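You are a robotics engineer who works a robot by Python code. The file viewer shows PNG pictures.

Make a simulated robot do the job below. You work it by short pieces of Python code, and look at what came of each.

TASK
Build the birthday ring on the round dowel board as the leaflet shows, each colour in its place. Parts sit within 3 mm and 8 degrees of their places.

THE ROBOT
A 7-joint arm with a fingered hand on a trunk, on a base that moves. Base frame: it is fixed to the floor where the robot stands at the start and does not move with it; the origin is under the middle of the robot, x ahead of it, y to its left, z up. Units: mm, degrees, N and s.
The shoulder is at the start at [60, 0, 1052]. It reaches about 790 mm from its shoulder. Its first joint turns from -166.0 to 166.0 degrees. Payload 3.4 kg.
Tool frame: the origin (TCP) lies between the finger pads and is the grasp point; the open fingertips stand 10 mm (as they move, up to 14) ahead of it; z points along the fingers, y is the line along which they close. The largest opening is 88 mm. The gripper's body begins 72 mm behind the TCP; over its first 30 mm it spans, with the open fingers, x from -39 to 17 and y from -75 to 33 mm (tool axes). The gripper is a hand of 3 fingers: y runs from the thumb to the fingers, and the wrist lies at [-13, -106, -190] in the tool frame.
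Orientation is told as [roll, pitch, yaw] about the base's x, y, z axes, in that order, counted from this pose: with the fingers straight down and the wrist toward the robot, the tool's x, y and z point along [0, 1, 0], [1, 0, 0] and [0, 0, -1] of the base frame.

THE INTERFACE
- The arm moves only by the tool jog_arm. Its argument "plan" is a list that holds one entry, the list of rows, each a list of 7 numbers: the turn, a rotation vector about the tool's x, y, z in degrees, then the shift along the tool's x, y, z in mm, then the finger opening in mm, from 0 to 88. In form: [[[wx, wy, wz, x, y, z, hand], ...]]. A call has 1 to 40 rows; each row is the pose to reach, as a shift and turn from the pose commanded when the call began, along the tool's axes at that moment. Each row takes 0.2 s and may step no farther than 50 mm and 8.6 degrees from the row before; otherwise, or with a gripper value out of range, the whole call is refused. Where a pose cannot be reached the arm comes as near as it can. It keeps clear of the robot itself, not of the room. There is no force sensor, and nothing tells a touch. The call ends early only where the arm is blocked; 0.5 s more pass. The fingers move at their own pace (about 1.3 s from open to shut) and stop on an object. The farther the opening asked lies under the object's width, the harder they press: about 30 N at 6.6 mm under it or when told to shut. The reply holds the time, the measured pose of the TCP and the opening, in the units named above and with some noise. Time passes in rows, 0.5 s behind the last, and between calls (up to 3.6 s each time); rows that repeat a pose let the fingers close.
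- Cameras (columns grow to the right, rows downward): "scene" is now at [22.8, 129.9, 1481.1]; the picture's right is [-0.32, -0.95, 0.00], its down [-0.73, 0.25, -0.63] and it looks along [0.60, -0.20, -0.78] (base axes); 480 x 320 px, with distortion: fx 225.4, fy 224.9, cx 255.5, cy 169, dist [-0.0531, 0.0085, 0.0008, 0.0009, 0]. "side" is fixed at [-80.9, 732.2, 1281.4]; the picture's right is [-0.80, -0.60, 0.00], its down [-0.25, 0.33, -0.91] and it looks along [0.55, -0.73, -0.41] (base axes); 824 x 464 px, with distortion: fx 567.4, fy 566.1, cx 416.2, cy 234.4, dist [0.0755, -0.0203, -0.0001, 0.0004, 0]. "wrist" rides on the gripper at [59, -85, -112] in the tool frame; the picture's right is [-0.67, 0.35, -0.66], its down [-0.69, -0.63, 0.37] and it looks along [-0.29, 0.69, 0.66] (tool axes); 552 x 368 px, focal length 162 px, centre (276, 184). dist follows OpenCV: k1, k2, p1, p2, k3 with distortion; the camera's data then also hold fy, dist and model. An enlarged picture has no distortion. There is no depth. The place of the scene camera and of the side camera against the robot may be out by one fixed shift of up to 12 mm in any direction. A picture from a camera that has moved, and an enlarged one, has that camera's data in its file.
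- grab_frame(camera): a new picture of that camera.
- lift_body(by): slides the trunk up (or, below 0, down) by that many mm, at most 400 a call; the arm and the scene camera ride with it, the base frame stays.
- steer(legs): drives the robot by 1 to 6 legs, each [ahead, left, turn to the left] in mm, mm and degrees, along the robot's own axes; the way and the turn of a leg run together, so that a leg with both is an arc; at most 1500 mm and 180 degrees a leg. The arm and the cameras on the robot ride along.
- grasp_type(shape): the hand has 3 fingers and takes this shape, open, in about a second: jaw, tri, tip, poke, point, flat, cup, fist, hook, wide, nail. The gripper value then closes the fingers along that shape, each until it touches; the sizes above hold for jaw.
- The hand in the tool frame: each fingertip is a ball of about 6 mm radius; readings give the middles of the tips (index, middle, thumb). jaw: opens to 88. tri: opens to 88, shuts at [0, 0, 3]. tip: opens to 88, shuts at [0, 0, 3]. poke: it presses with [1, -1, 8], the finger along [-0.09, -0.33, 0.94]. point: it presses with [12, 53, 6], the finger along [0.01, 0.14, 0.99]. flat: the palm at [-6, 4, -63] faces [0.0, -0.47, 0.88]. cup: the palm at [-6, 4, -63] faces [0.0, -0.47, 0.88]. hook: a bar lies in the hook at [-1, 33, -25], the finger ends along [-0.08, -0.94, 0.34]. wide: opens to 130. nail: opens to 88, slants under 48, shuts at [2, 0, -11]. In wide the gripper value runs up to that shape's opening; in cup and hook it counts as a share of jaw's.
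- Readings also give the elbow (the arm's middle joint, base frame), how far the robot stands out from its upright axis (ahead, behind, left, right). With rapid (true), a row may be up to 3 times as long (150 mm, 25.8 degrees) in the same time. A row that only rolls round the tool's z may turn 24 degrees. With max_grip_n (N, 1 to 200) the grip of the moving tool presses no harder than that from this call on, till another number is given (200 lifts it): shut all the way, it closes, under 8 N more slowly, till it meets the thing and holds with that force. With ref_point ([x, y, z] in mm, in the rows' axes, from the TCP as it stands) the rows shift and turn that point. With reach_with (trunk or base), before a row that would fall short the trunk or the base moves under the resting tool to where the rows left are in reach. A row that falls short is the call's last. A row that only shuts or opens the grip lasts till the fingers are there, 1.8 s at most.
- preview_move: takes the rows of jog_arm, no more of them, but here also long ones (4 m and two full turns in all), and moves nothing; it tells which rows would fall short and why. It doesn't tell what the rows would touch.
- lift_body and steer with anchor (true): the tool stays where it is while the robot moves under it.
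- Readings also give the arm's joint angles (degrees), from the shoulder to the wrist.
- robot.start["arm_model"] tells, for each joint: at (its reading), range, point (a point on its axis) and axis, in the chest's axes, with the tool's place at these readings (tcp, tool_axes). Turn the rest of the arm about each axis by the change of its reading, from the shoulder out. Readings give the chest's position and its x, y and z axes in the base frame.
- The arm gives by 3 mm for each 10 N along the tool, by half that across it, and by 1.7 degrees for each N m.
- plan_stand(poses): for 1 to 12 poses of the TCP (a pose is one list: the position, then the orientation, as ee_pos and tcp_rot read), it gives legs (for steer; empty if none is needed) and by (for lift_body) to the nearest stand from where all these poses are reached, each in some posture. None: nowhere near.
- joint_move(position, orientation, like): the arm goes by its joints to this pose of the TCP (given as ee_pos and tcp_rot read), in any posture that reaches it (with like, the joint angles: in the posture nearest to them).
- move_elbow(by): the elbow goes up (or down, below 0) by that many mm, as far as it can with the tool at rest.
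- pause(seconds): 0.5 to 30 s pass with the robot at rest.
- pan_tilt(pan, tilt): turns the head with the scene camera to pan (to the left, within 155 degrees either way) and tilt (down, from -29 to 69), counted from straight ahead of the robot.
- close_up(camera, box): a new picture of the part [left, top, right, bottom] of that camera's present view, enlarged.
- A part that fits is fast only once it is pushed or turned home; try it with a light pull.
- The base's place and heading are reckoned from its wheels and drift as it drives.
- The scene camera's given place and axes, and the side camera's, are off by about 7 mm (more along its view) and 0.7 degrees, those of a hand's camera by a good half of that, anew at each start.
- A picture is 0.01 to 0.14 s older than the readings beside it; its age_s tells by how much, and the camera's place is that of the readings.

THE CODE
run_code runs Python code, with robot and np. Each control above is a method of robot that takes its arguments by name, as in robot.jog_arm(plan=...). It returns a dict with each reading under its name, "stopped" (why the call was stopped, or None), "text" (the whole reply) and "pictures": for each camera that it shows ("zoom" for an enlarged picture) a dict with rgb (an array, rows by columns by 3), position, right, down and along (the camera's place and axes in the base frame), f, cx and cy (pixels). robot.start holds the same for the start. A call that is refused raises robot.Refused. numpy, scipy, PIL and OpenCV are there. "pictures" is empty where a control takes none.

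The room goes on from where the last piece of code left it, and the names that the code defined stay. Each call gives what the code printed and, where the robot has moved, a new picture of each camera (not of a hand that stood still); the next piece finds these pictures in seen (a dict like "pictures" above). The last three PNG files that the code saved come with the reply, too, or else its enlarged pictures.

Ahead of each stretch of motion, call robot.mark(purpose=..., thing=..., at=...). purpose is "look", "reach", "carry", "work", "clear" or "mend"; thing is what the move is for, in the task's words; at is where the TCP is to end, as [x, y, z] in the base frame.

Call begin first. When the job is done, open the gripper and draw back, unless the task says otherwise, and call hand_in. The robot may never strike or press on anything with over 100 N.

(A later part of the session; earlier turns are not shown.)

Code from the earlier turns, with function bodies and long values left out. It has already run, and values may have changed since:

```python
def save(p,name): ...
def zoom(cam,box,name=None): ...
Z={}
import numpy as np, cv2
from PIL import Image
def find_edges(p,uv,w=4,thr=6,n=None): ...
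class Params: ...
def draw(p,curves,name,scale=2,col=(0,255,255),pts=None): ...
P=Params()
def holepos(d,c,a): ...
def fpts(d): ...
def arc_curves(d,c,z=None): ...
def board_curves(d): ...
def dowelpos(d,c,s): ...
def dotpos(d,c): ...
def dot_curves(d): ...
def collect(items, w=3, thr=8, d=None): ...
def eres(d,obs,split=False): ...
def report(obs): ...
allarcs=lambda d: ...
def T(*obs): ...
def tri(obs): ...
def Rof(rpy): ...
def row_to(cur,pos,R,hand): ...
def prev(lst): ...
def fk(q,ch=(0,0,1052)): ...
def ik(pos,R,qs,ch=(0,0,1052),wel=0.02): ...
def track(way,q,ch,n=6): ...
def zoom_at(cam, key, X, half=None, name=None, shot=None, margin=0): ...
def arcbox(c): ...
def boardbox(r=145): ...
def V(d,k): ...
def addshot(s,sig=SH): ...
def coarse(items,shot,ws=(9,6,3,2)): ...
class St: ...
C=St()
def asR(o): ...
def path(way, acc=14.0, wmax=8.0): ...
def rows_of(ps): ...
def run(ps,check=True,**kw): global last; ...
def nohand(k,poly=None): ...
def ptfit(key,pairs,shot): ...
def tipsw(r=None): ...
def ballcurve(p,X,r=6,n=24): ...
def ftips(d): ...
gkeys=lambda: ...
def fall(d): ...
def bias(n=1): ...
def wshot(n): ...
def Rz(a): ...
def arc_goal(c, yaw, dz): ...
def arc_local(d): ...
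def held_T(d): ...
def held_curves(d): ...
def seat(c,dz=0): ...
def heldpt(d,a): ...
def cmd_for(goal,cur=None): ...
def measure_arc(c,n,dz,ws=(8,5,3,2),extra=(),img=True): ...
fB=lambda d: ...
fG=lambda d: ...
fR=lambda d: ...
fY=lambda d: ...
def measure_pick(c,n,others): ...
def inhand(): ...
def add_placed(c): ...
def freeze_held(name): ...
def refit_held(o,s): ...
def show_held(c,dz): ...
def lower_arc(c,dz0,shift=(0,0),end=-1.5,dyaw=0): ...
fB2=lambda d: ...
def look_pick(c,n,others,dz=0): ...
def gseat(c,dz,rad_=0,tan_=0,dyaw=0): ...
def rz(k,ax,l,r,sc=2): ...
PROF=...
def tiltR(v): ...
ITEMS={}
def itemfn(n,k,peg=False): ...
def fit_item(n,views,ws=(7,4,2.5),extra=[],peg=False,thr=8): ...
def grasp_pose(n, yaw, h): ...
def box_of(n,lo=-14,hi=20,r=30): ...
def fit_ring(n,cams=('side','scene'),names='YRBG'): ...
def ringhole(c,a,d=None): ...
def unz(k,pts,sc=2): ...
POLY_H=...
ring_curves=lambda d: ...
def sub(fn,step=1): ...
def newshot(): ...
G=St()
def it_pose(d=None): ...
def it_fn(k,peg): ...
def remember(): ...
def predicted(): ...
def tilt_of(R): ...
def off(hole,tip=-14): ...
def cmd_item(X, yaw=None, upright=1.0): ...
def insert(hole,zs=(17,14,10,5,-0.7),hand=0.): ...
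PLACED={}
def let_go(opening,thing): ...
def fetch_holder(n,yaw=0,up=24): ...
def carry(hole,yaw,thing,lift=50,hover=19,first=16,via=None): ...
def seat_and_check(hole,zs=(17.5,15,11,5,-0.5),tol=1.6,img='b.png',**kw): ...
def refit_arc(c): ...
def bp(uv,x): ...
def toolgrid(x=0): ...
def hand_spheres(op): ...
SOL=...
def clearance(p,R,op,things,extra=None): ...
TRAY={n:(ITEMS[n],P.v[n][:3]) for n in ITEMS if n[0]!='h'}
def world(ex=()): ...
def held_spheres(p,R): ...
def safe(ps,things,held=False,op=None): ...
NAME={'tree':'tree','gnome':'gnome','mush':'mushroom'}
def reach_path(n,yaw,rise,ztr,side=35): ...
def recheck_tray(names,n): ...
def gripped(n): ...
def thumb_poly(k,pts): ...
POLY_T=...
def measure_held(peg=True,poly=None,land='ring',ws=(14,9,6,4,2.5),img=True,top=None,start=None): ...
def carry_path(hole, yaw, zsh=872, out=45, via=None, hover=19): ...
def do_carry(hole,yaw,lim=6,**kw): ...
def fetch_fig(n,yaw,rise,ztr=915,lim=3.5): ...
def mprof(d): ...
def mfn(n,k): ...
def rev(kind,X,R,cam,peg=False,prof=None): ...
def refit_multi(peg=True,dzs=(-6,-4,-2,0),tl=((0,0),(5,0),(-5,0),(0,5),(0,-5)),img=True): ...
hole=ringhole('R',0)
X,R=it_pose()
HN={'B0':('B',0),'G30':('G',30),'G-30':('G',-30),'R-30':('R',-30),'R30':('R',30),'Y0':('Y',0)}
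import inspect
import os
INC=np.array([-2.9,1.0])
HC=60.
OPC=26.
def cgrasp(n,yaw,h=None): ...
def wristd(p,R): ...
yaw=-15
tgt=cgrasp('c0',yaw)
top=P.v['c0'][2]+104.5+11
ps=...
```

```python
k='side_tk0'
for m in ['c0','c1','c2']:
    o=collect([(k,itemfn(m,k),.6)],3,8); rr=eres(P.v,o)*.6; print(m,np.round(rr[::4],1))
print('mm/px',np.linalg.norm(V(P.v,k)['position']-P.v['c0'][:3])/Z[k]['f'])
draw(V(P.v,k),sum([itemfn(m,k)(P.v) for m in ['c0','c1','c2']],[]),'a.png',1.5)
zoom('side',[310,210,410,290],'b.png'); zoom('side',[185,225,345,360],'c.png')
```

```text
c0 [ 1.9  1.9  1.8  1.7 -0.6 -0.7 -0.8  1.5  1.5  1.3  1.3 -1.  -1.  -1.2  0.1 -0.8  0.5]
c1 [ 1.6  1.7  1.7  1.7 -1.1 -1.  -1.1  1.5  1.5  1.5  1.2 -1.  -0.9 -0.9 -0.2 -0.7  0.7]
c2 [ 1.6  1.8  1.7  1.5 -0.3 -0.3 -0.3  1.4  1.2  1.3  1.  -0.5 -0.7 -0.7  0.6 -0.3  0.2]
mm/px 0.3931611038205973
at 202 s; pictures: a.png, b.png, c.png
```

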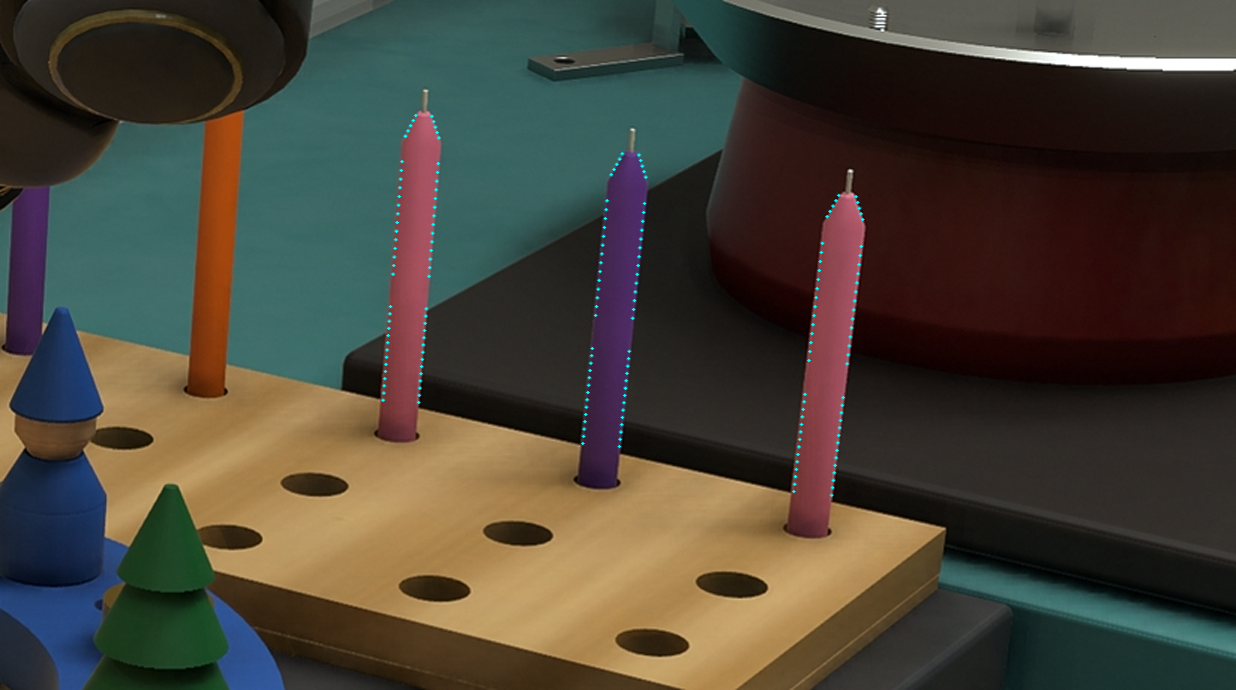

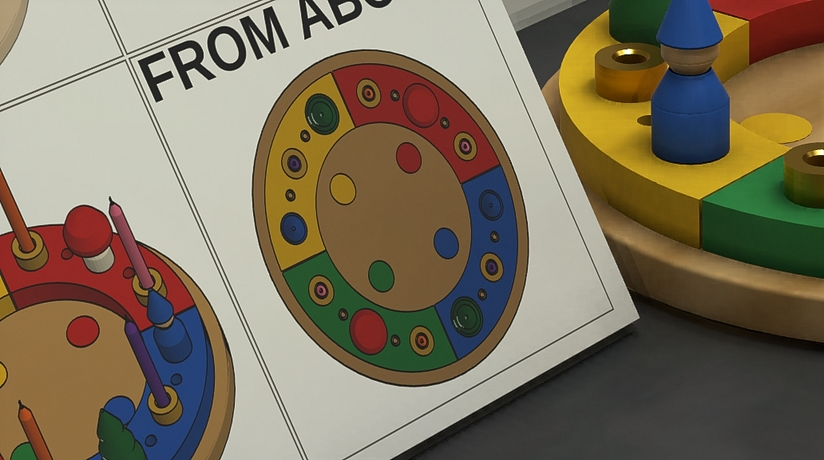

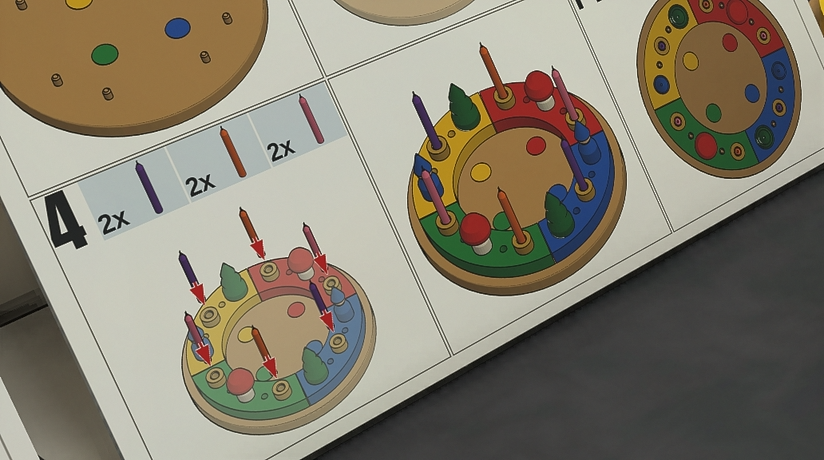

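```python
for r_ in (4.2,4.6,5.0,5.2):
    PROF['candle']={'seg':[(r_,16,r_,50),(r_,50,r_,89),(r_,91,1.7,98.5)],'circ':[],'peg':(r_,1)}
    out=[]
    for m in ['c0','c1','c2']:
        o=collect([(k,itemfn(m,k),.6)],3,8); rr=eres(P.v,o)*.6; out.append(np.round([np.std(rr[:52]),np.std(rr[52:])],2))
    print(r_,out)
print([ (kk,P.v[kk]) for kk in P.v if kk.startswith('H')])
print([kk for kk in Z if kk.startswith('scene') or '_t' in kk])
```

```text
4.2 [array([2.34, 0.93]), array([2.36, 1.04]), array([2.  , 1.09])]
4.6 [array([1.25, 0.62]), array([1.29, 0.64]), array([0.99, 0.44])]
5.0 [array([0.25, 0.69]), array([0.25, 0.83]), array([0.25, 0.39])]
5.2 [array([0.49, 0.95]), array([0.34, 1.08]), array([0.65, 0.68])]
[('HB0', array([ 423.5 , -232.22,  838.33,    0.  ,    0.  ])), ('HG30', array([ 396.97, -130.33,  838.33,    0.  ,    0.  ])), ('HG-30', array([472.53, -57.42, 838.33,   0.  ,   0.  ])), ('HR-30', array([ 523.51, -259.25,  838.33,    0.  ,    0.  ])), ('HR30', array([ 600.01, -187.33,  838.33,    0.  ,    0.  ])), ('HY0', array([573.68, -85.13, 838.33,   0.  ,   0.  ]))]
['scene_board', 'scene_arcs', 'side_tray', 'scene_tray', 'wrist_tray', 'scene_hand', 'scene_leaf', 'scene_teal', 'wrist_teal', 'side_tray1', 'side_tray2', 'side_tray3', 'scene_board1', 'scene_arcs1', 'scene_board2', 'scene_arcs2', 'scene_tray2', 'wrist_tray2', 'side_tmp', 'side_tips3', 'wrist_tips3', 'scene_b11', 'scene_blue', 'wrist_tray12', 'wrist_tray12b', 'wrist_tray19', 'scene_b20', 'scene_tray20', 'side_tmp2', 'side_tray23a', 'side_tray23b', 'scene_b24', 'wrist_tmp', 'side_t38', 'side_t55', 'scene_ov', 'side_tk0']
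at 202 s; pictures: none, as the robot has not moved
```

```python
PROF['candle']={'seg':[(5.,16,5.,50),(5.,50,5.,89),(5.,90.5,1.7,98.5)],'circ':[],'peg':(5.,1)}
SOL['candle']=[(5.,0),(5.,91),(1.7,98.5),(.7,104.5)]; NAME['candle']='candle'
for m in ['c0','c1','c2']:
    old=P.v[m].copy(); P.prior[m]=(old,np.array([.7,.7,.5,.7,.7])); o=fit_item(m,['side_tk0','scene_ov'],ws=(4,2.5)); rr=eres(P.v,o)*.6
    print(m,P.v[m],P.v[m]-old,len(rr),'inl %.2f'%np.mean(abs(rr)<.8)); TRAY[m]=('candle',P.v[m][:3].copy())
yaw=-15; tgt=cgrasp('c0',yaw); top=P.v['c0'][2]+104.5+11; up=np.array([-8,5,42])
way=[(C.p+up,C.R,C.h,20,10),(C.p+up+[-25,-22,30],C.R,C.h,35,20),(np.r_[tgt[:2]+[20,40],top+18],yaw,OPC,48,30),(np.r_[tgt[:2],top+6],yaw,OPC,35,14),(tgt+[0,0,12],yaw,OPC,28,6),(tgt,yaw,OPC,11)]
ps=path(way); c=min(safe(ps,world(['c0'])),safe(ps,{'c0':TRAY['c0']})); assert c>4.5
robot.mark(purpose='reach',thing='pink candle',at=[float(x) for x in tgt])
ps.append((ps[-1][0],ps[-1][1],0.))
r=run(ps,max_grip_n=8); print(r['elbow'])
zoom_at('side','side_tmp',np.array([tgt+[0,0,z] for z in(-65,70)]),name='a.png',margin=5)
zoom('wrist',[190,130,390,290],'b.png')
```

```text
c0 [ 355.56 -443.36  806.66    0.24    0.1 ] [ 0.37 -0.04 -0.44  0.08 -0.19] 131 inl 0.98
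c1 [ 412.68 -443.43  806.56    0.02   -0.02] [ 0.2  -0.09 -0.59  0.05 -0.04] 132 inl 1.00
c2 [ 469.35 -442.78  806.56    0.49    0.23] [ 0.52 -0.18 -0.33  0.22 -0.15] 132 inl 0.95
clearance 6R0 6R0 15R0 33R0 20B30 22B30 51B30 67c1 38c1 31c1 26c1 18c1 15c1 13c1
clearance 84wall 86wall 91wall 101wall 122wall 152wall 125c0 86c0 53c0 27c0 13c0 9c0 9c0 9c0
t 208.3 rows 15 stopped None cmd [ 355.45 -440.56  869.66] err [0.65 0.56 0.34] rot [-0.29  0.08 -0.  ] open 2.8 tips [[5.4, 7.4, 2.7], [-9.7, 9.3, 4.2], [1.4, -5.0, 2.2]] q [-63.6, -13.4, -116.5, 122.1, -152.8, -25.4, 116.6] chest z 972.4
[62.6, -234.8, 1221.7]
at 208 s; pictures: scene, wrist, side, a.png, b.png
```

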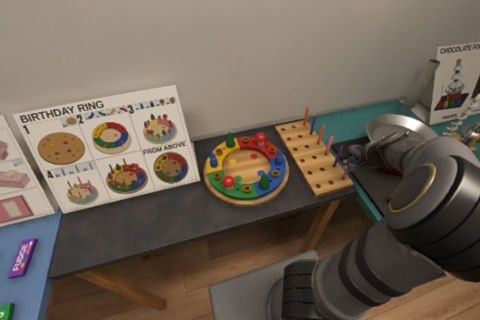

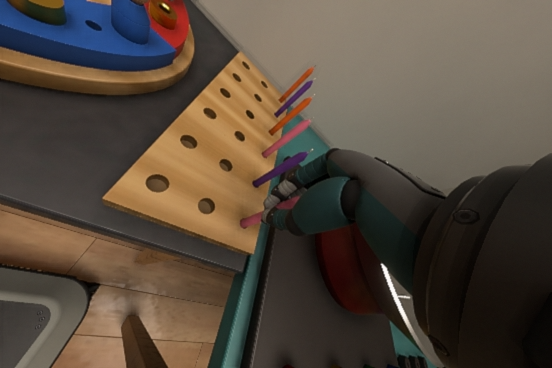

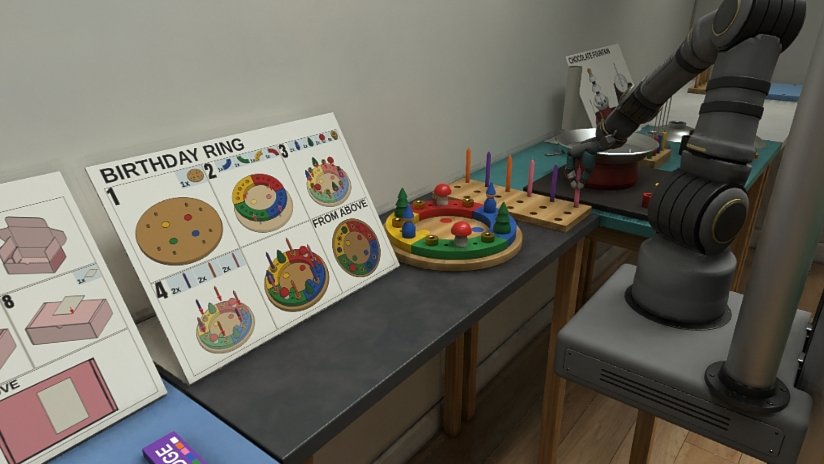

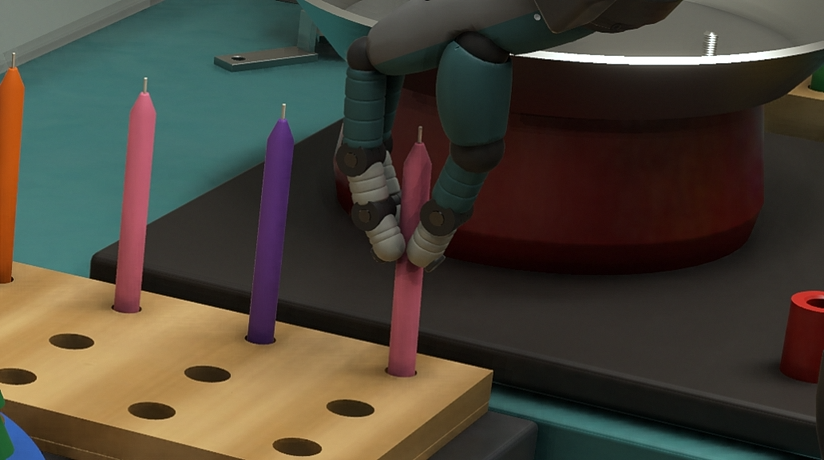

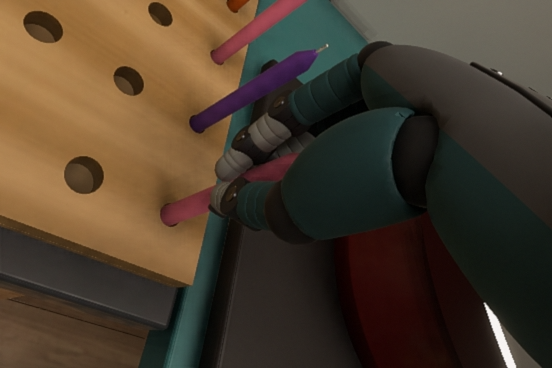

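```python
print([j['range'] for j in robot.start['arm_model']['joints']] if 'joints' in robot.start['arm_model'] else robot.start['arm_model'])
Z['side_g0']=Z['side_tmp']; Z['wrist_g0']=zoom('wrist',[190,130,390,290]); 
old=P.v['c0'].copy(); P.prior['c0']=(old,np.array([1,1,.7,4,4]))
its=[('side_g0',itemfn('c0','side_g0',False),.6),('wrist_g0',itemfn('c0','wrist_g0',False),.8,nohand('wrist_g0',POLY_H))]
for w in(6,4,2.5):
    o=collect(its,w,8); P.solve(['c0'],lambda d:eres(d,o),loss='cauchy',nfev=8)
report(o); print(P.v['c0'],P.v['c0']-old)
X=P.v['c0'][:3]+tiltR(P.v['c0'])@[0,0,60]; print('in hand',C.R.T@(X-C.p))
A=draw(V(P.v,'side_g0'),itemfn('c0','side_g0')(P.v),None,1.2); B=draw(V(P.v,'wrist_g0'),itemfn('c0','wrist_g0')(P.v),None,1.5)
Image.fromarray(np.hstack([A[:552],B[:552]])).save('a.png')
zoom_at('scene','scene_hb',boardbox(),name='b.png'); zoom_at('side','side_hb',boardbox(),name='c.png')
```

```text
{'at': [38.41, -26.83, -28.41, 125.75, 23.42, 63.93, -73.65], 'range': [[-164.0, 164.0], [-84.0, 118.0], [-147.0, 147.0], [2.0, 147.0], [-164.0, 164.0], [-115.0, 115.0], [-172.0, 172.0]], 'point': [[60.8, -0.3, -153.2], [61.0, -0.3, 0.3], [33.4, 21.5, 70.0], [-19.9, 43.1, 246.3], [23.0, -52.0, 259.2], [121.3, -234.1, 217.0], [163.4, -234.1, 161.0]], 'axis': [[-0.0009, 0.0003, -1.0], [0.6212, 0.7836, -0.0003], [-0.3529, 0.2801, 0.8927], [0.8793, 0.4255, 0.2141], [0.4658, -0.862, -0.1998], [0.7673, 0.281, 0.5765], [0.6007, 0.0, -0.7995]], 'slides': [False, False, False, False, False, False, False], 'tcp': [227.0, -221.4, 27.1], 'tool_axes': [[0.0004, 1.0, 0.0003], [1.0, -0.0004, -0.0015], [-0.0015, 0.0003, -1.0]]}
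side_g0 55 med|r| px 0.07 inl 0.84
wrist_g0 26 med|r| px 0.12 inl 0.88
[ 354.76 -442.7   807.18    1.84    2.96] [-0.8   0.66  0.52  1.6   2.86]
in hand [-3.31  3.38  2.59]
at 208 s; pictures: a.png, b.png, c.png
```

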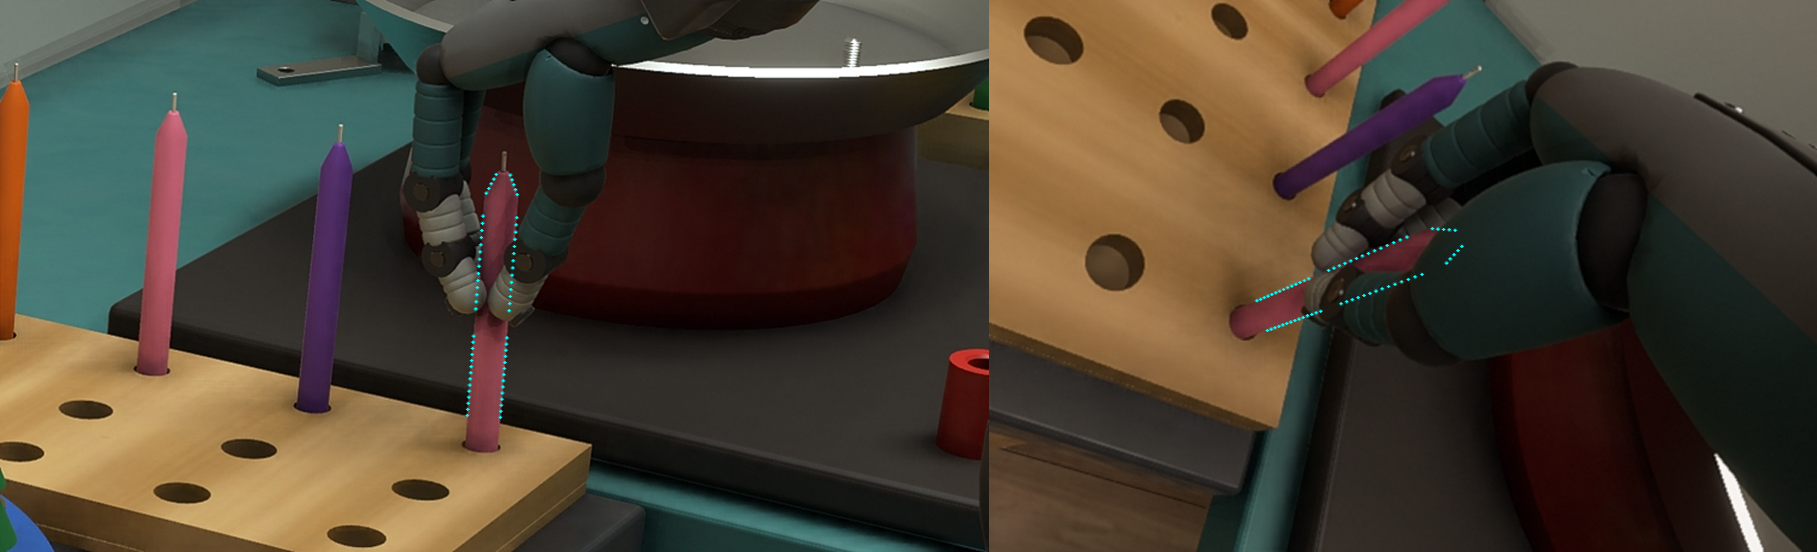

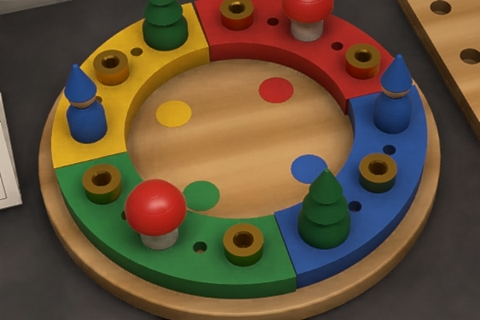

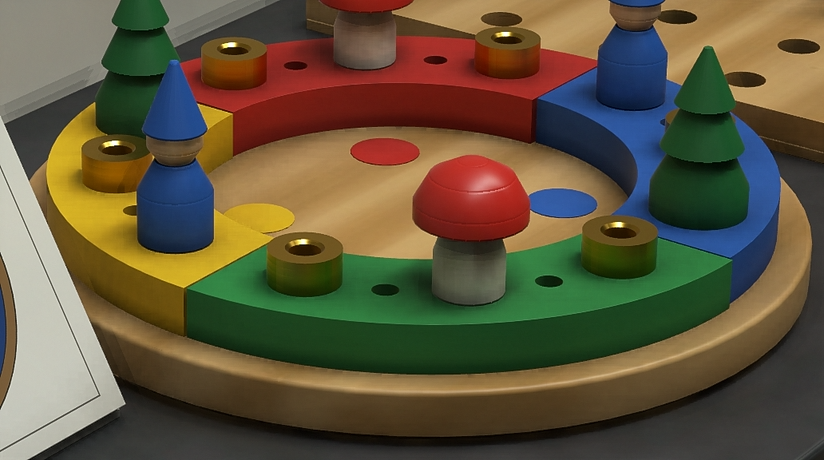

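```python
zoom_at('scene','scene_hb',np.array([P.v['H'+k_][:3]+[a,b,6] for k_ in HN for a in(-25,25) for b in(-25,25)]))
HOL={}
for k_ in HN:
    m='H'+k_; old=P.v[m].copy(); P.prior[m]=(np.r_[ringhole(*HN[k_]),0,0],np.array([.6,.6,.15,.2,.2]))
    o=fit_item(m,['scene_hb']+([] if k_=='B0' else ['side_hb']),ws=(3,2)); rr=eres(P.v,o)*.6
    print(k_,P.v[m],P.v[m][:3]-ringhole(*HN[k_]),len(rr),'inl %.2f'%np.mean(abs(rr)<.8)); HOL[k_]=P.v[m][:3]+[0,0,12]
A=draw(V(P.v,'scene_hb'),sum([itemfn('H'+k_,'scene_hb')(P.v) for k_ in HN],[]),'b.png',2.5)
A=draw(V(P.v,'side_hb'),sum([itemfn('H'+k_,'side_hb')(P.v) for k_ in HN],[]),'c.png',1.6)
gripped('c0'); print(G.rel)
def ccarry(key,yaw,via,zb=915,hover=5,out=45,acc=11):
    hole=HOL[key]; g=cmd_item(hole+[0,0,hover],yaw); dz=g[0][2]-(hole[2]+hover); zc=zb+dz
    way=[(C.p+[0,0,18],C.R,0,10),(np.r_[C.p[:2],C.p[2]+45],C.R,0,24,14),(np.r_[C.p[:2]+[0,out],zc-25],C.R,0,40,25)]+[(np.r_[v[:2],zc],v[2],0,45,v[3]) for v in via]
    way+=[(np.r_[g[0][:2],zc-12],g[1],0,45,25),(g[0]+[0,0,10],g[1],0,24,5),(g[0],g[1],0,9)]
    return g,path(way,acc=acc)
g,ps=ccarry('G-30',15,[(430,-270,0,40)]); print(len(ps),g[0],wristd(*g)); safe(ps,world(),held=True,op=3)
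print(min(wristd(p,R) for p,R,h in ps))
print(robot.preview_move(plan=[rows_of(ps)])['text'])
```

```text
B0 [ 424.   -232.23  838.33   -0.     -0.  ] [ 0.49 -0.02  0.  ] 69 inl 0.93
G30 [ 396.98 -130.97  838.38    0.03    0.03] [ 0.   -0.63  0.05] 138 inl 0.96
G-30 [472.03 -57.03 838.37   0.02  -0.03] [-0.5   0.39  0.04] 138 inl 0.95
R-30 [ 523.2  -259.71  838.36   -0.02   -0.03] [-0.32 -0.46  0.03] 133 inl 0.97
R30 [ 599.76 -187.69  838.34   -0.04   -0.04] [-0.25 -0.36  0.01] 136 inl 0.95
Y0 [573.87 -85.43 838.38  -0.04   0.13] [ 0.19 -0.3   0.05] 124 inl 0.96
(array([-2.25, -0.11, 62.48]), array([[ 0.26,  0.97, -0.02],
       [ 0.96, -0.26,  0.06],
       [ 0.05, -0.03, -1.  ]]))
17 [467.76 -54.7  917.71] 320.6193265189864
clearance 20c1 23c1 26c1 33c1 46c1 63c1 85c1 54B30 34B30 37B30 45B-30 43G0 36G0 36G0 23G-30 11G-30 4G-30
320.61932651898644
every row is in reach
fingertips at the last pose, as now bent (base frame): [[473.0, -48.0, 915.0], [480.0, -62.0, 914.0], [463.0, -56.0, 915.0]]
at 208 s; pictures: scene, wrist, side, b.png, c.png
```

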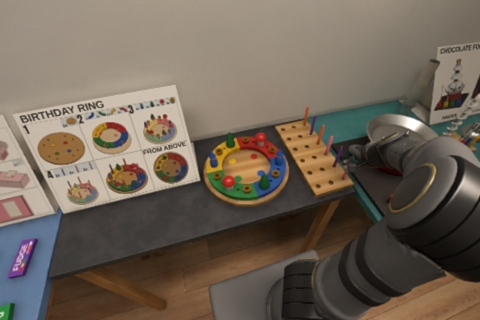

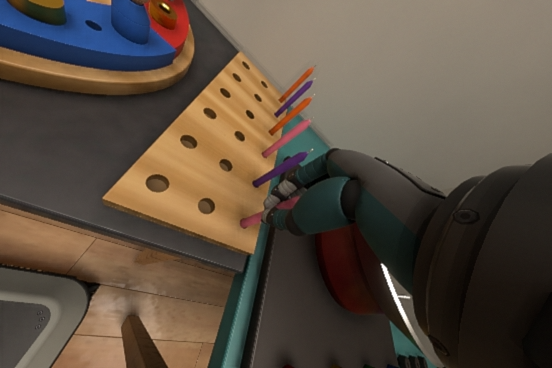

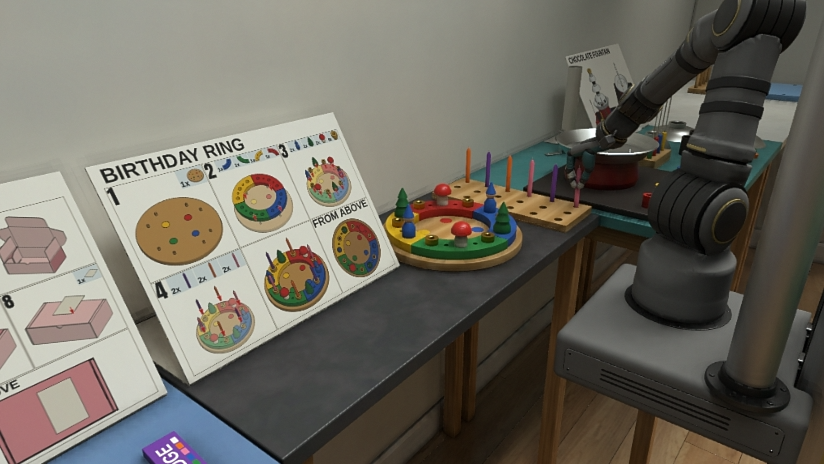

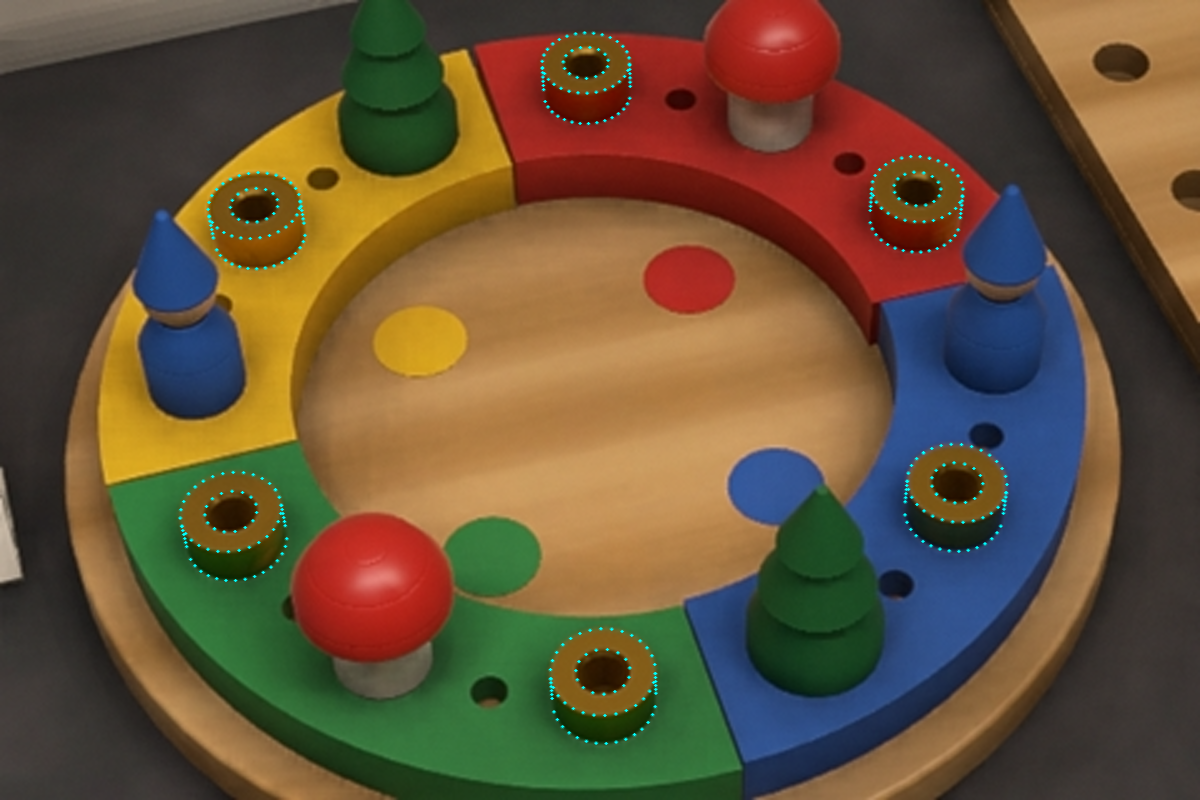

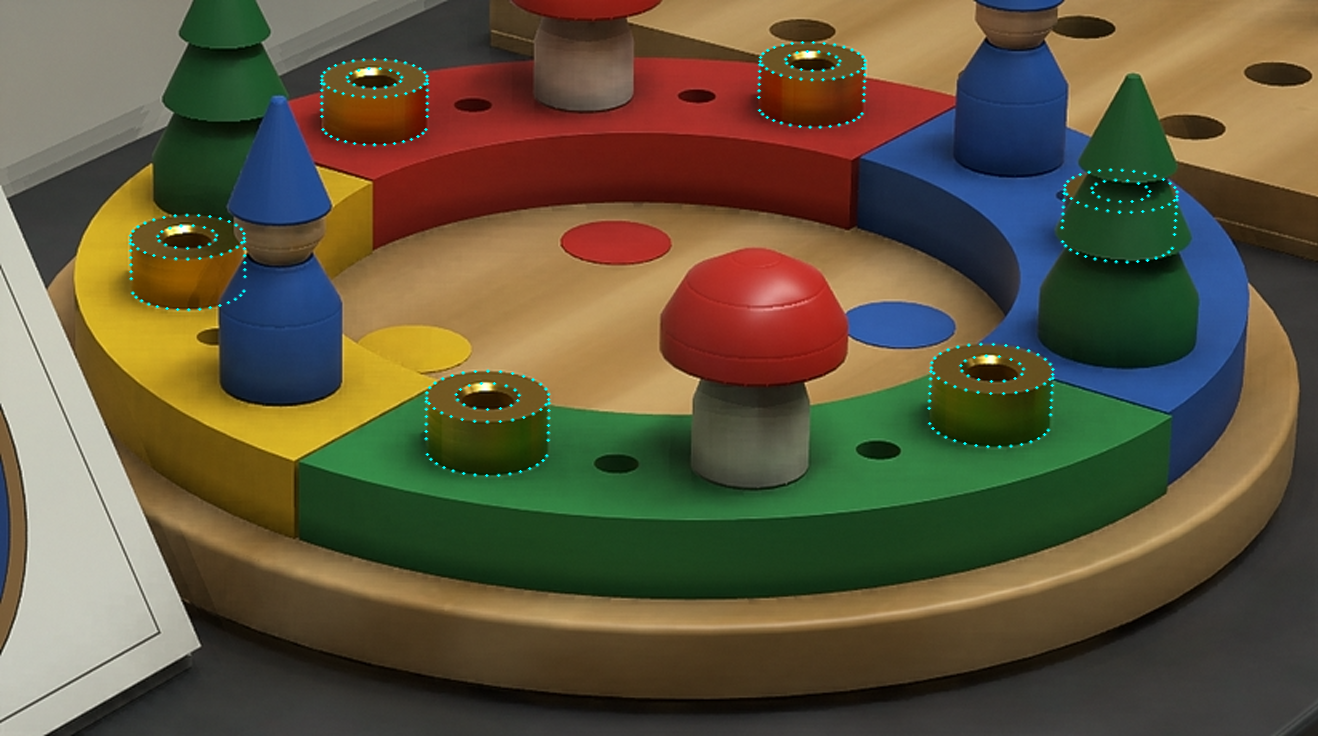

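```python
robot.mark(purpose='carry',thing='pink candle',at=[float(x) for x in g[0]-[0,0,17]])
ps=path([(C.p+[0,0,16],C.R,0,8),(C.p+[0,0,36],C.R,0,18)],acc=11); r=run(ps)
def cmeasure(land=None,start=None,ws=(10,6,4,2.5),img='a.png',peg=True,scene=False):
    n,s=newshot(); G.X0,G.R0=predicted() if start is None else start; P.v['it']=np.zeros(5); G.n=n
    bx=np.array([G.X0+[a,b,z] for a in(-20,20) for b in(-20,20) for z in(-22,108)])
    kw,kb,kd=f'wrist_w{n}',f'wrist_z{n}',f'side_z{n}'
    Z[kw]=zoom('wrist',[70,90,370,290]); Z[kw]['shot']=s
    zoom_at('wrist',kb,bx,shot=s); zoom_at('side',kd,bx,half=.1)
    if land is None: L=[(kw,ring_curves,.8,nohand(kw,POLY_H))]
    else: L=[(kw,itemfn(m,kw),.8,nohand(kw,POLY_H)) for m in land]
    L+= [(kb,itemfn(m,kb),.6,nohand(kb,POLY_H)) for m in G.near]
    for w in(5,3,2):
        ol=collect(L,w); P.solve([s],lambda d:eres(d,ol),loss='cauchy',nfev=6)
    its=[(kb,it_fn(kb,peg),.7,nohand(kb,POLY_H)),(kd,it_fn(kd,peg),.7)]
    for w in ws:
        o=collect(its,w,6); P.solve(['it'],lambda d:eres(d,o),loss='cauchy',fs=max(1,w/3),nfev=8)
    P.solve(['it',s],lambda d:eres(d,o+ol),loss='cauchy',nfev=6); G.o=o+ol
    report(o+ol); remember(); X,R=it_pose()
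    print('item',X,'tilt',tilt_of(R),'moved',P.v['it'],'sd',P.sd['it'],'shot',P.v[s],'in hand',G.rel[0])
    bot=lambda:[np.array([[5*np.cos(a),5*np.sin(a),0] for a in np.linspace(0,6.28,14)])@R.T+X]
    A=draw(V(P.v,kb),it_fn(kb,peg)(P.v)+bot()+sum([itemfn(m,kb)(P.v) for m in G.near],[]),None,1.5); B=draw(V(P.v,kd),it_fn(kd,peg)(P.v)+bot()+sum([itemfn(m,kd)(P.v) for m in G.near],[]),None,1.2)
    Image.fromarray(np.hstack([A,B[:A.shape[0]]])).save(img)
G.near=[]
cmeasure(land=['c1','c2'])
```

```text
t 209.8 rows 5 stopped None cmd [ 355.45 -440.56  905.66] err [ 0.55 -1.54 -0.46] rot [-0.41  0.01 -0.  ] open 2.3 tips [[5.4, 7.4, 2.7], [-9.1, 10.8, 3.4], [0.7, -5.4, 2.8]] q [-58.5, -6.5, -113.2, 119.2, -147.5, -33.3, 115.4] chest z 972.4
wrist_z56 40 med|r| px 0.27 inl 0.88
side_z56 70 med|r| px 0.10 inl 0.93
wrist_w56 64 med|r| px 0.28 inl 1.00
wrist_w56 64 med|r| px 0.19 inl 0.98
item [ 356.03 -444.    842.23] tilt [2.63 0.61] moved [ 1.27 -1.29 -0.95  0.79 -2.36] sd [0.18 0.44 0.22 0.39 0.17] shot [-0.01 -0.91  0.73  0.02 -0.    0.03] in hand [-3.17  1.45 63.43]
at 210 s; pictures: scene, wrist, side, a.png
```

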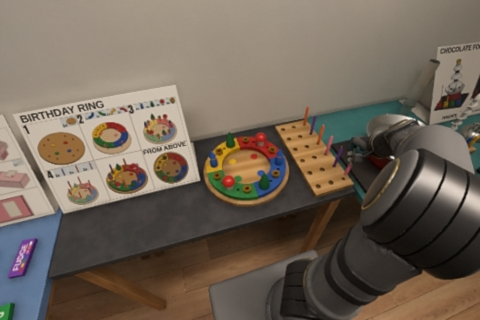

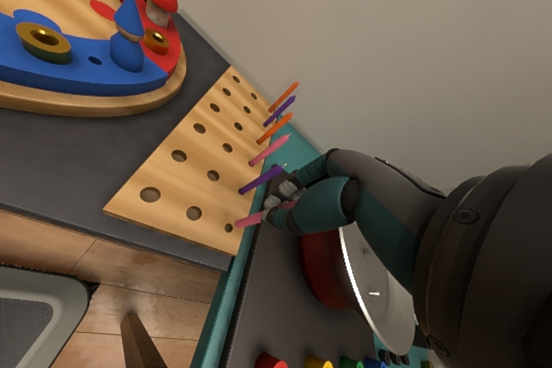

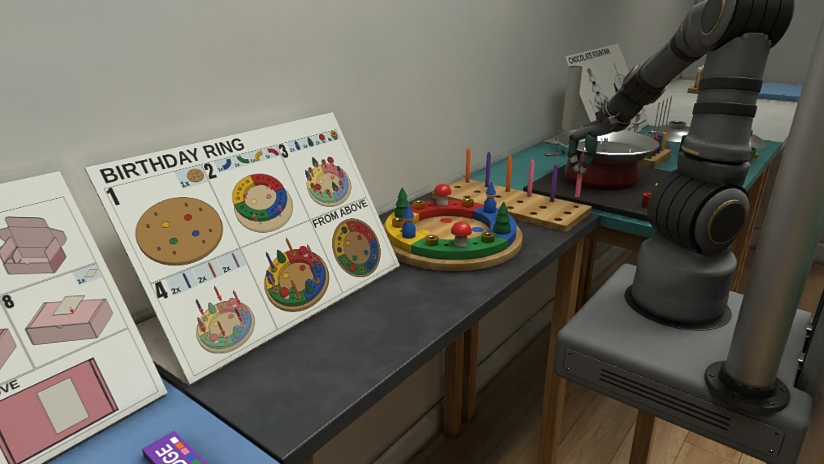

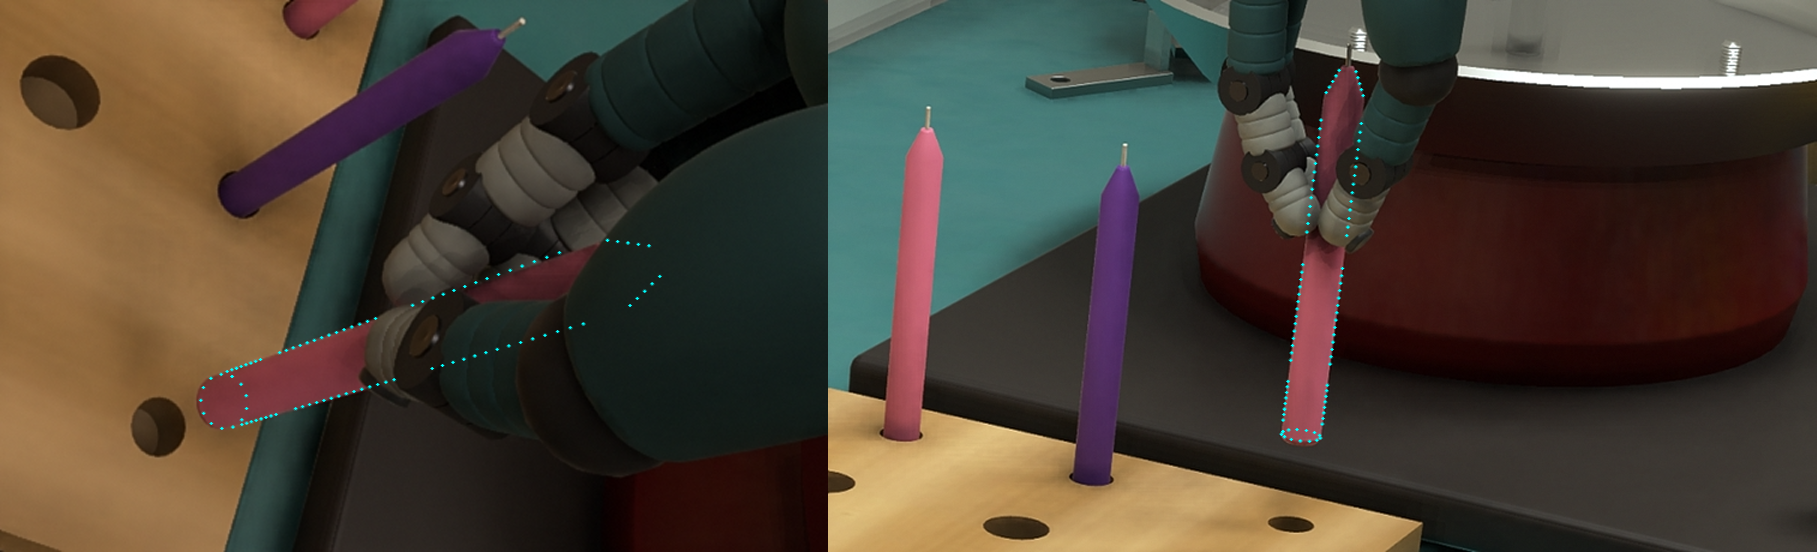

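```python
def ccarry(key,yaw,via,zb=915,hover=6.5,out=45,acc=11,lift=True):
    hole=HOL[key]; g=cmd_item(hole+[0,0,hover],yaw); dz=g[0][2]-(hole[2]+hover); zc=zb+dz
    way=([(C.p+[0,0,18],C.R,0,9),(np.r_[C.p[:2],C.p[2]+45],C.R,0,24,14)] if lift else [])+[(np.r_[C.p[:2]+[0,out],zc-25],C.R,0,40,25)]+[(np.r_[v[:2],zc],v[2],0,45,v[3]) for v in via]
    way+=[(np.r_[g[0][:2],zc-12],g[1],0,45,25),(g[0]+[0,0,10],g[1],0,24,5),(g[0],g[1],0,9)]
    return g,path(way,acc=acc)
g,ps=ccarry('G-30',15,[(430,-270,0,40)],lift=False); c=safe(ps[:-2],world(),held=True,op=3); assert c>10
r=run(ps); print(r['elbow'])
G.near=['HG-30']; cmeasure(); off(HOL['G-30'],-1.5)
```

```text
clearance 32c1 38c1 49c1 62c1 84c1 53B30 33B30 36B30 46B-30 44G0 36G0 36G0 24G-30
t 213.2 rows 15 stopped None cmd [467.78 -52.16 920.07] err [ 0.12 -0.54 -0.27] rot [-0.1  -0.06 -0.1 ] open 1.8 tips [[4.9, 5.8, 3.6], [-8.6, 10.2, 4.7], [0.8, -5.3, 1.6]] q [-96.3, 48.5, -105.2, 124.3, -101.1, -51.2, 121.6] chest z 972.1
[80.5, 43.0, 1153.0]
wrist_z57 39 med|r| px 0.25 inl 0.97
side_z57 70 med|r| px 0.19 inl 0.97
wrist_w57 148 med|r| px 0.41 inl 0.83
wrist_z57 59 med|r| px 0.19 inl 0.85
item [470.55 -54.51 857.06] tilt [0.8  1.26] moved [-1.49  2.52  0.19  0.8   1.26] sd [0.11 0.11 0.2  0.17 0.15] shot [-0.64 -0.64 -0.22  0.04 -0.03 -0.05] in hand [-0.36  0.67 63.11]
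shoulder - hole [-1.49  2.52  6.69] peg end - hole [-1.52  2.54  5.19]
at 213 s; pictures: scene, wrist, side, a.png
```

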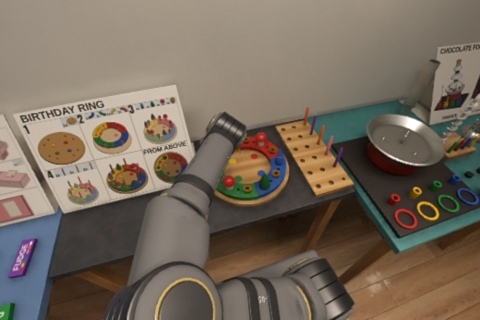

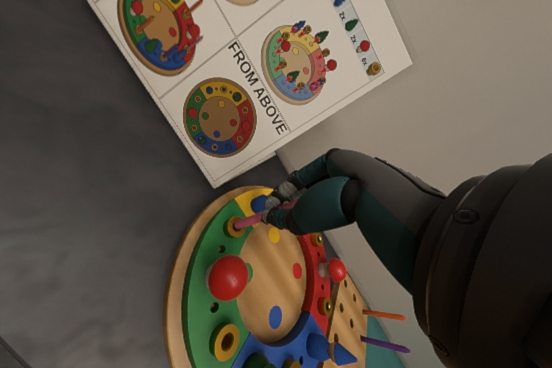

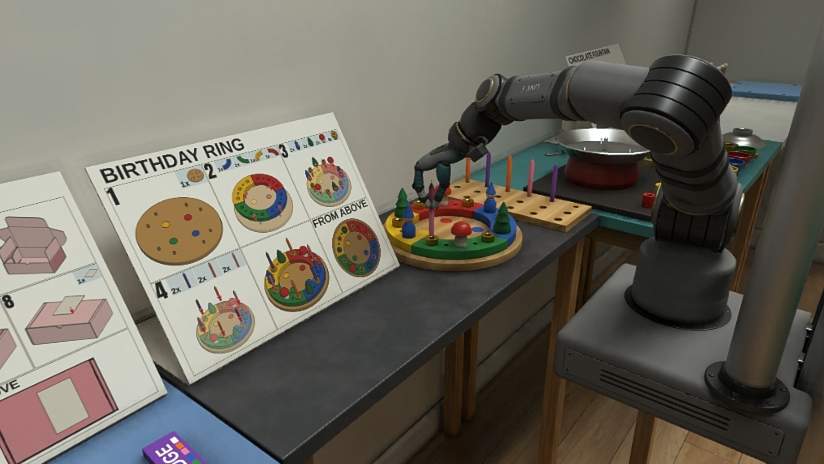

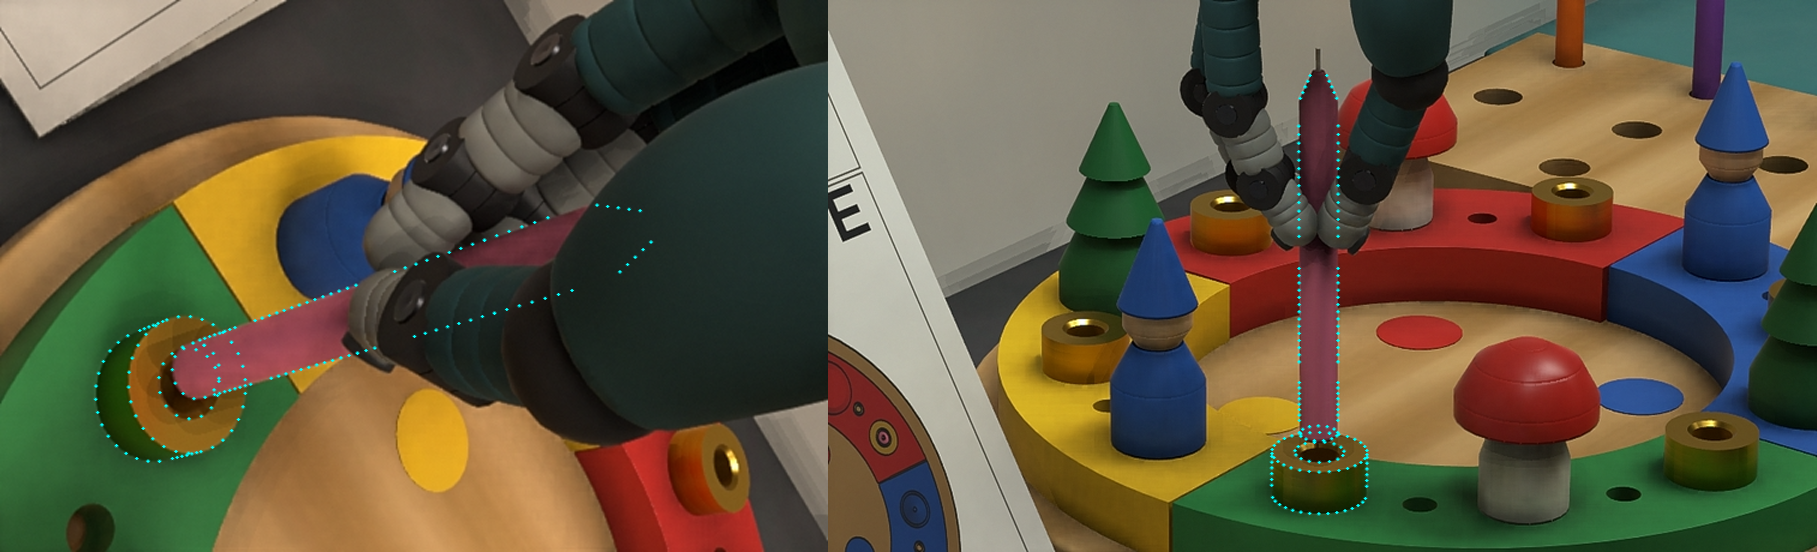

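```python
hole=HOL['G-30']
insert(hole,(5,3.5,1.5,-1.5,-5,-8.5))
cmeasure(start=(hole+[0,0,-8.5],np.eye(3)),peg=False,ws=(7,4,2.5)); off(hole,-1.5)
```

```text
t 214.7 rows 6 stopped None cmd [467.88 -53.8  904.76] err [0.12 0.2  1.04] rot [-0.13  0.04 -0.04] open 2.1 tips [[4.9, 5.8, 3.6], [-8.6, 10.2, 4.7], [0.8, -5.3, 1.6]] q [-96.7, 48.8, -103.3, 126.7, -97.8, -47.9, 118.3] chest z 972.1
wrist_z58 25 med|r| px 0.37 inl 0.80
side_z58 59 med|r| px 0.24 inl 0.86
wrist_w58 139 med|r| px 0.32 inl 0.83
wrist_z58 57 med|r| px 0.16 inl 0.96
item [472.59 -57.91 843.38] tilt [-0.82 -0.64] moved [ 0.56 -0.87  1.51 -0.82 -0.64] sd [0.19 0.19 0.28 0.28 0.24] shot [-0.42 -0.89 -0.02  0.02 -0.01 -0.02] in hand [-1.44  1.04 61.68]
shoulder - hole [ 0.56 -0.87 -6.99] peg end - hole [ 0.57 -0.9  -8.49]
at 215 s; pictures: scene, wrist, side, a.png
```

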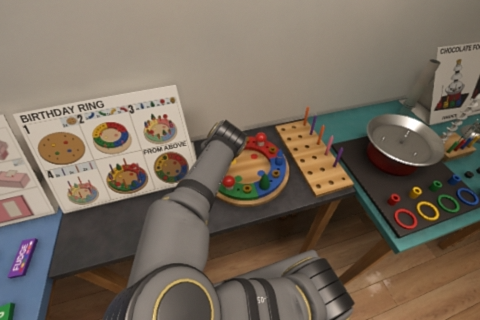

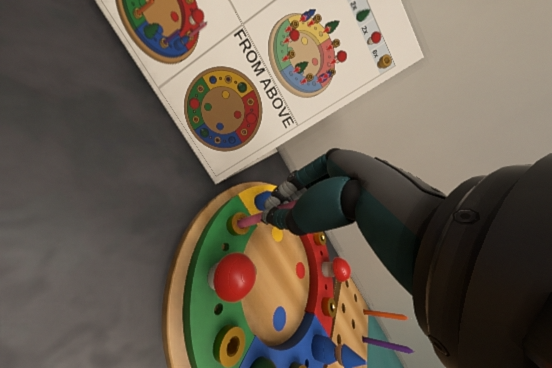

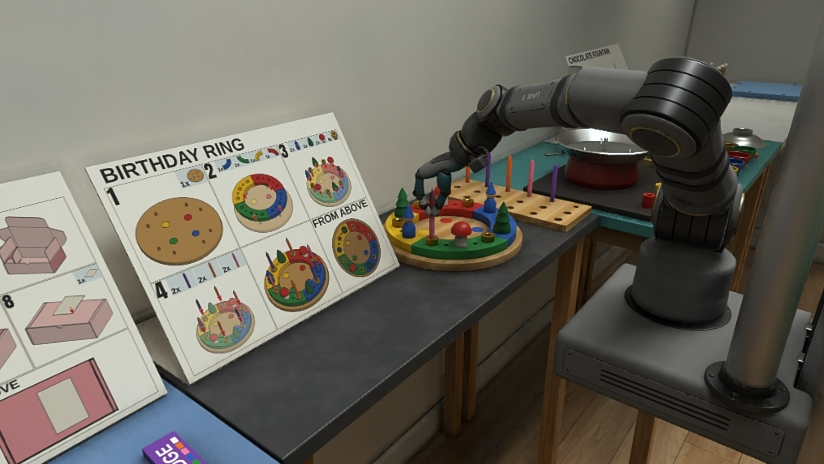

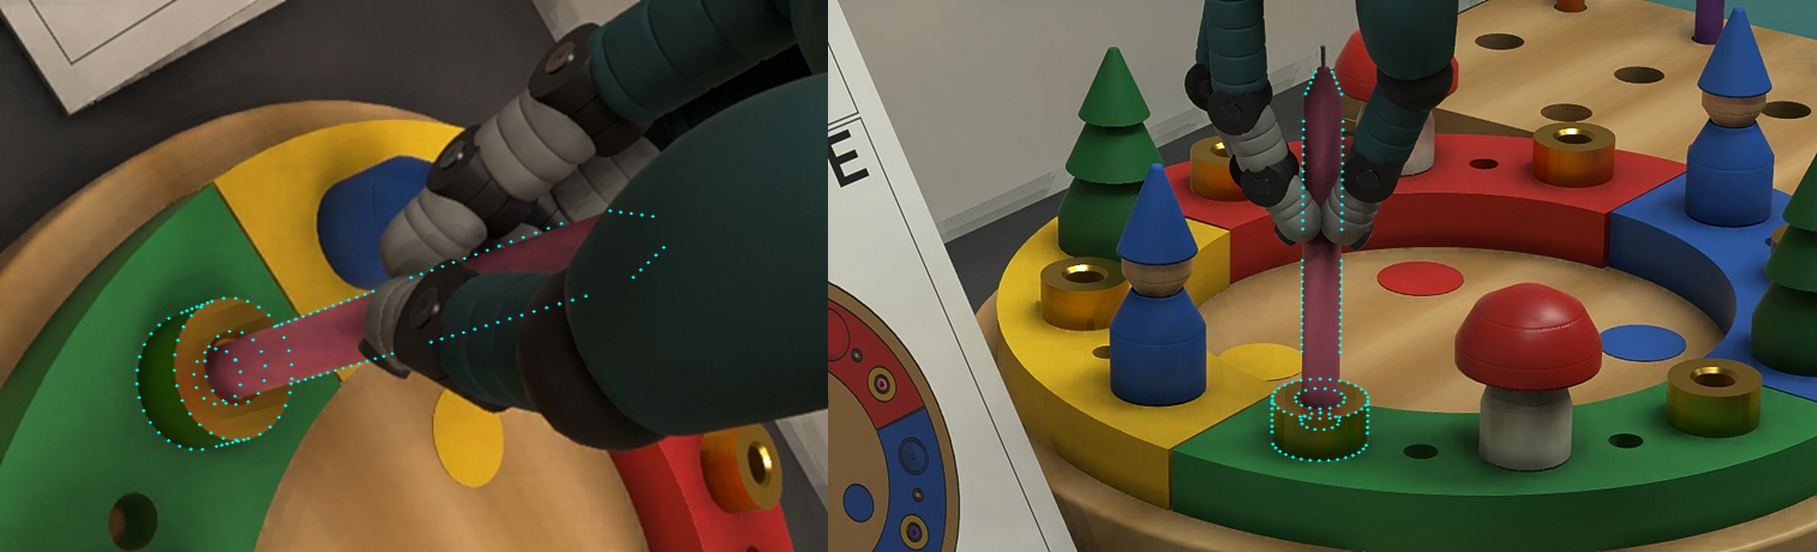

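```python
robot.mark(purpose='work',thing='pink candle',at=[float(x) for x in C.p-[0,0,5]])
p0=C.p.copy(); r=run([(p0-[0,0,z],C.R,0.) for z in(2.5,5)])
cmeasure(start=(hole+[0,0,-10],np.eye(3)),peg=False,ws=(9,6,4,2.5)); off(hole,-1.5)
zoom_at('side','side_tmp',np.array([hole+[0,0,z] for z in(-15,105)]),half=.1,name='b.png')
```

```text
t 215.5 rows 2 stopped None cmd [467.88 -53.8  899.76] err [ 0.32 -0.8  -0.36] rot [-0.13  0.04 -0.14] open 2.1 tips [[4.9, 5.8, 3.6], [-8.6, 10.2, 4.7], [0.8, -5.3, 1.6]] q [-96.6, 47.6, -102.2, 127.1, -97.6, -46.2, 117.6] chest z 971.7
wrist_z59 27 med|r| px 0.30 inl 0.81
side_z59 60 med|r| px 0.25 inl 0.90
wrist_w59 138 med|r| px 0.33 inl 0.85
wrist_z59 58 med|r| px 0.19 inl 0.97
item [472.39 -57.42 837.52] tilt [0.73 0.04] moved [ 0.35 -0.39 -2.86  0.73  0.04] sd [0.18 0.18 0.24 0.24 0.21] shot [ 0.48 -0.12  0.49  0.02 -0.   -0.03] in hand [-0.87  0.94 62.5 ]
shoulder - hole [  0.35  -0.39 -12.86] peg end - hole [  0.35  -0.37 -14.36]
at 215 s; pictures: scene, wrist, side, a.png, b.png
```

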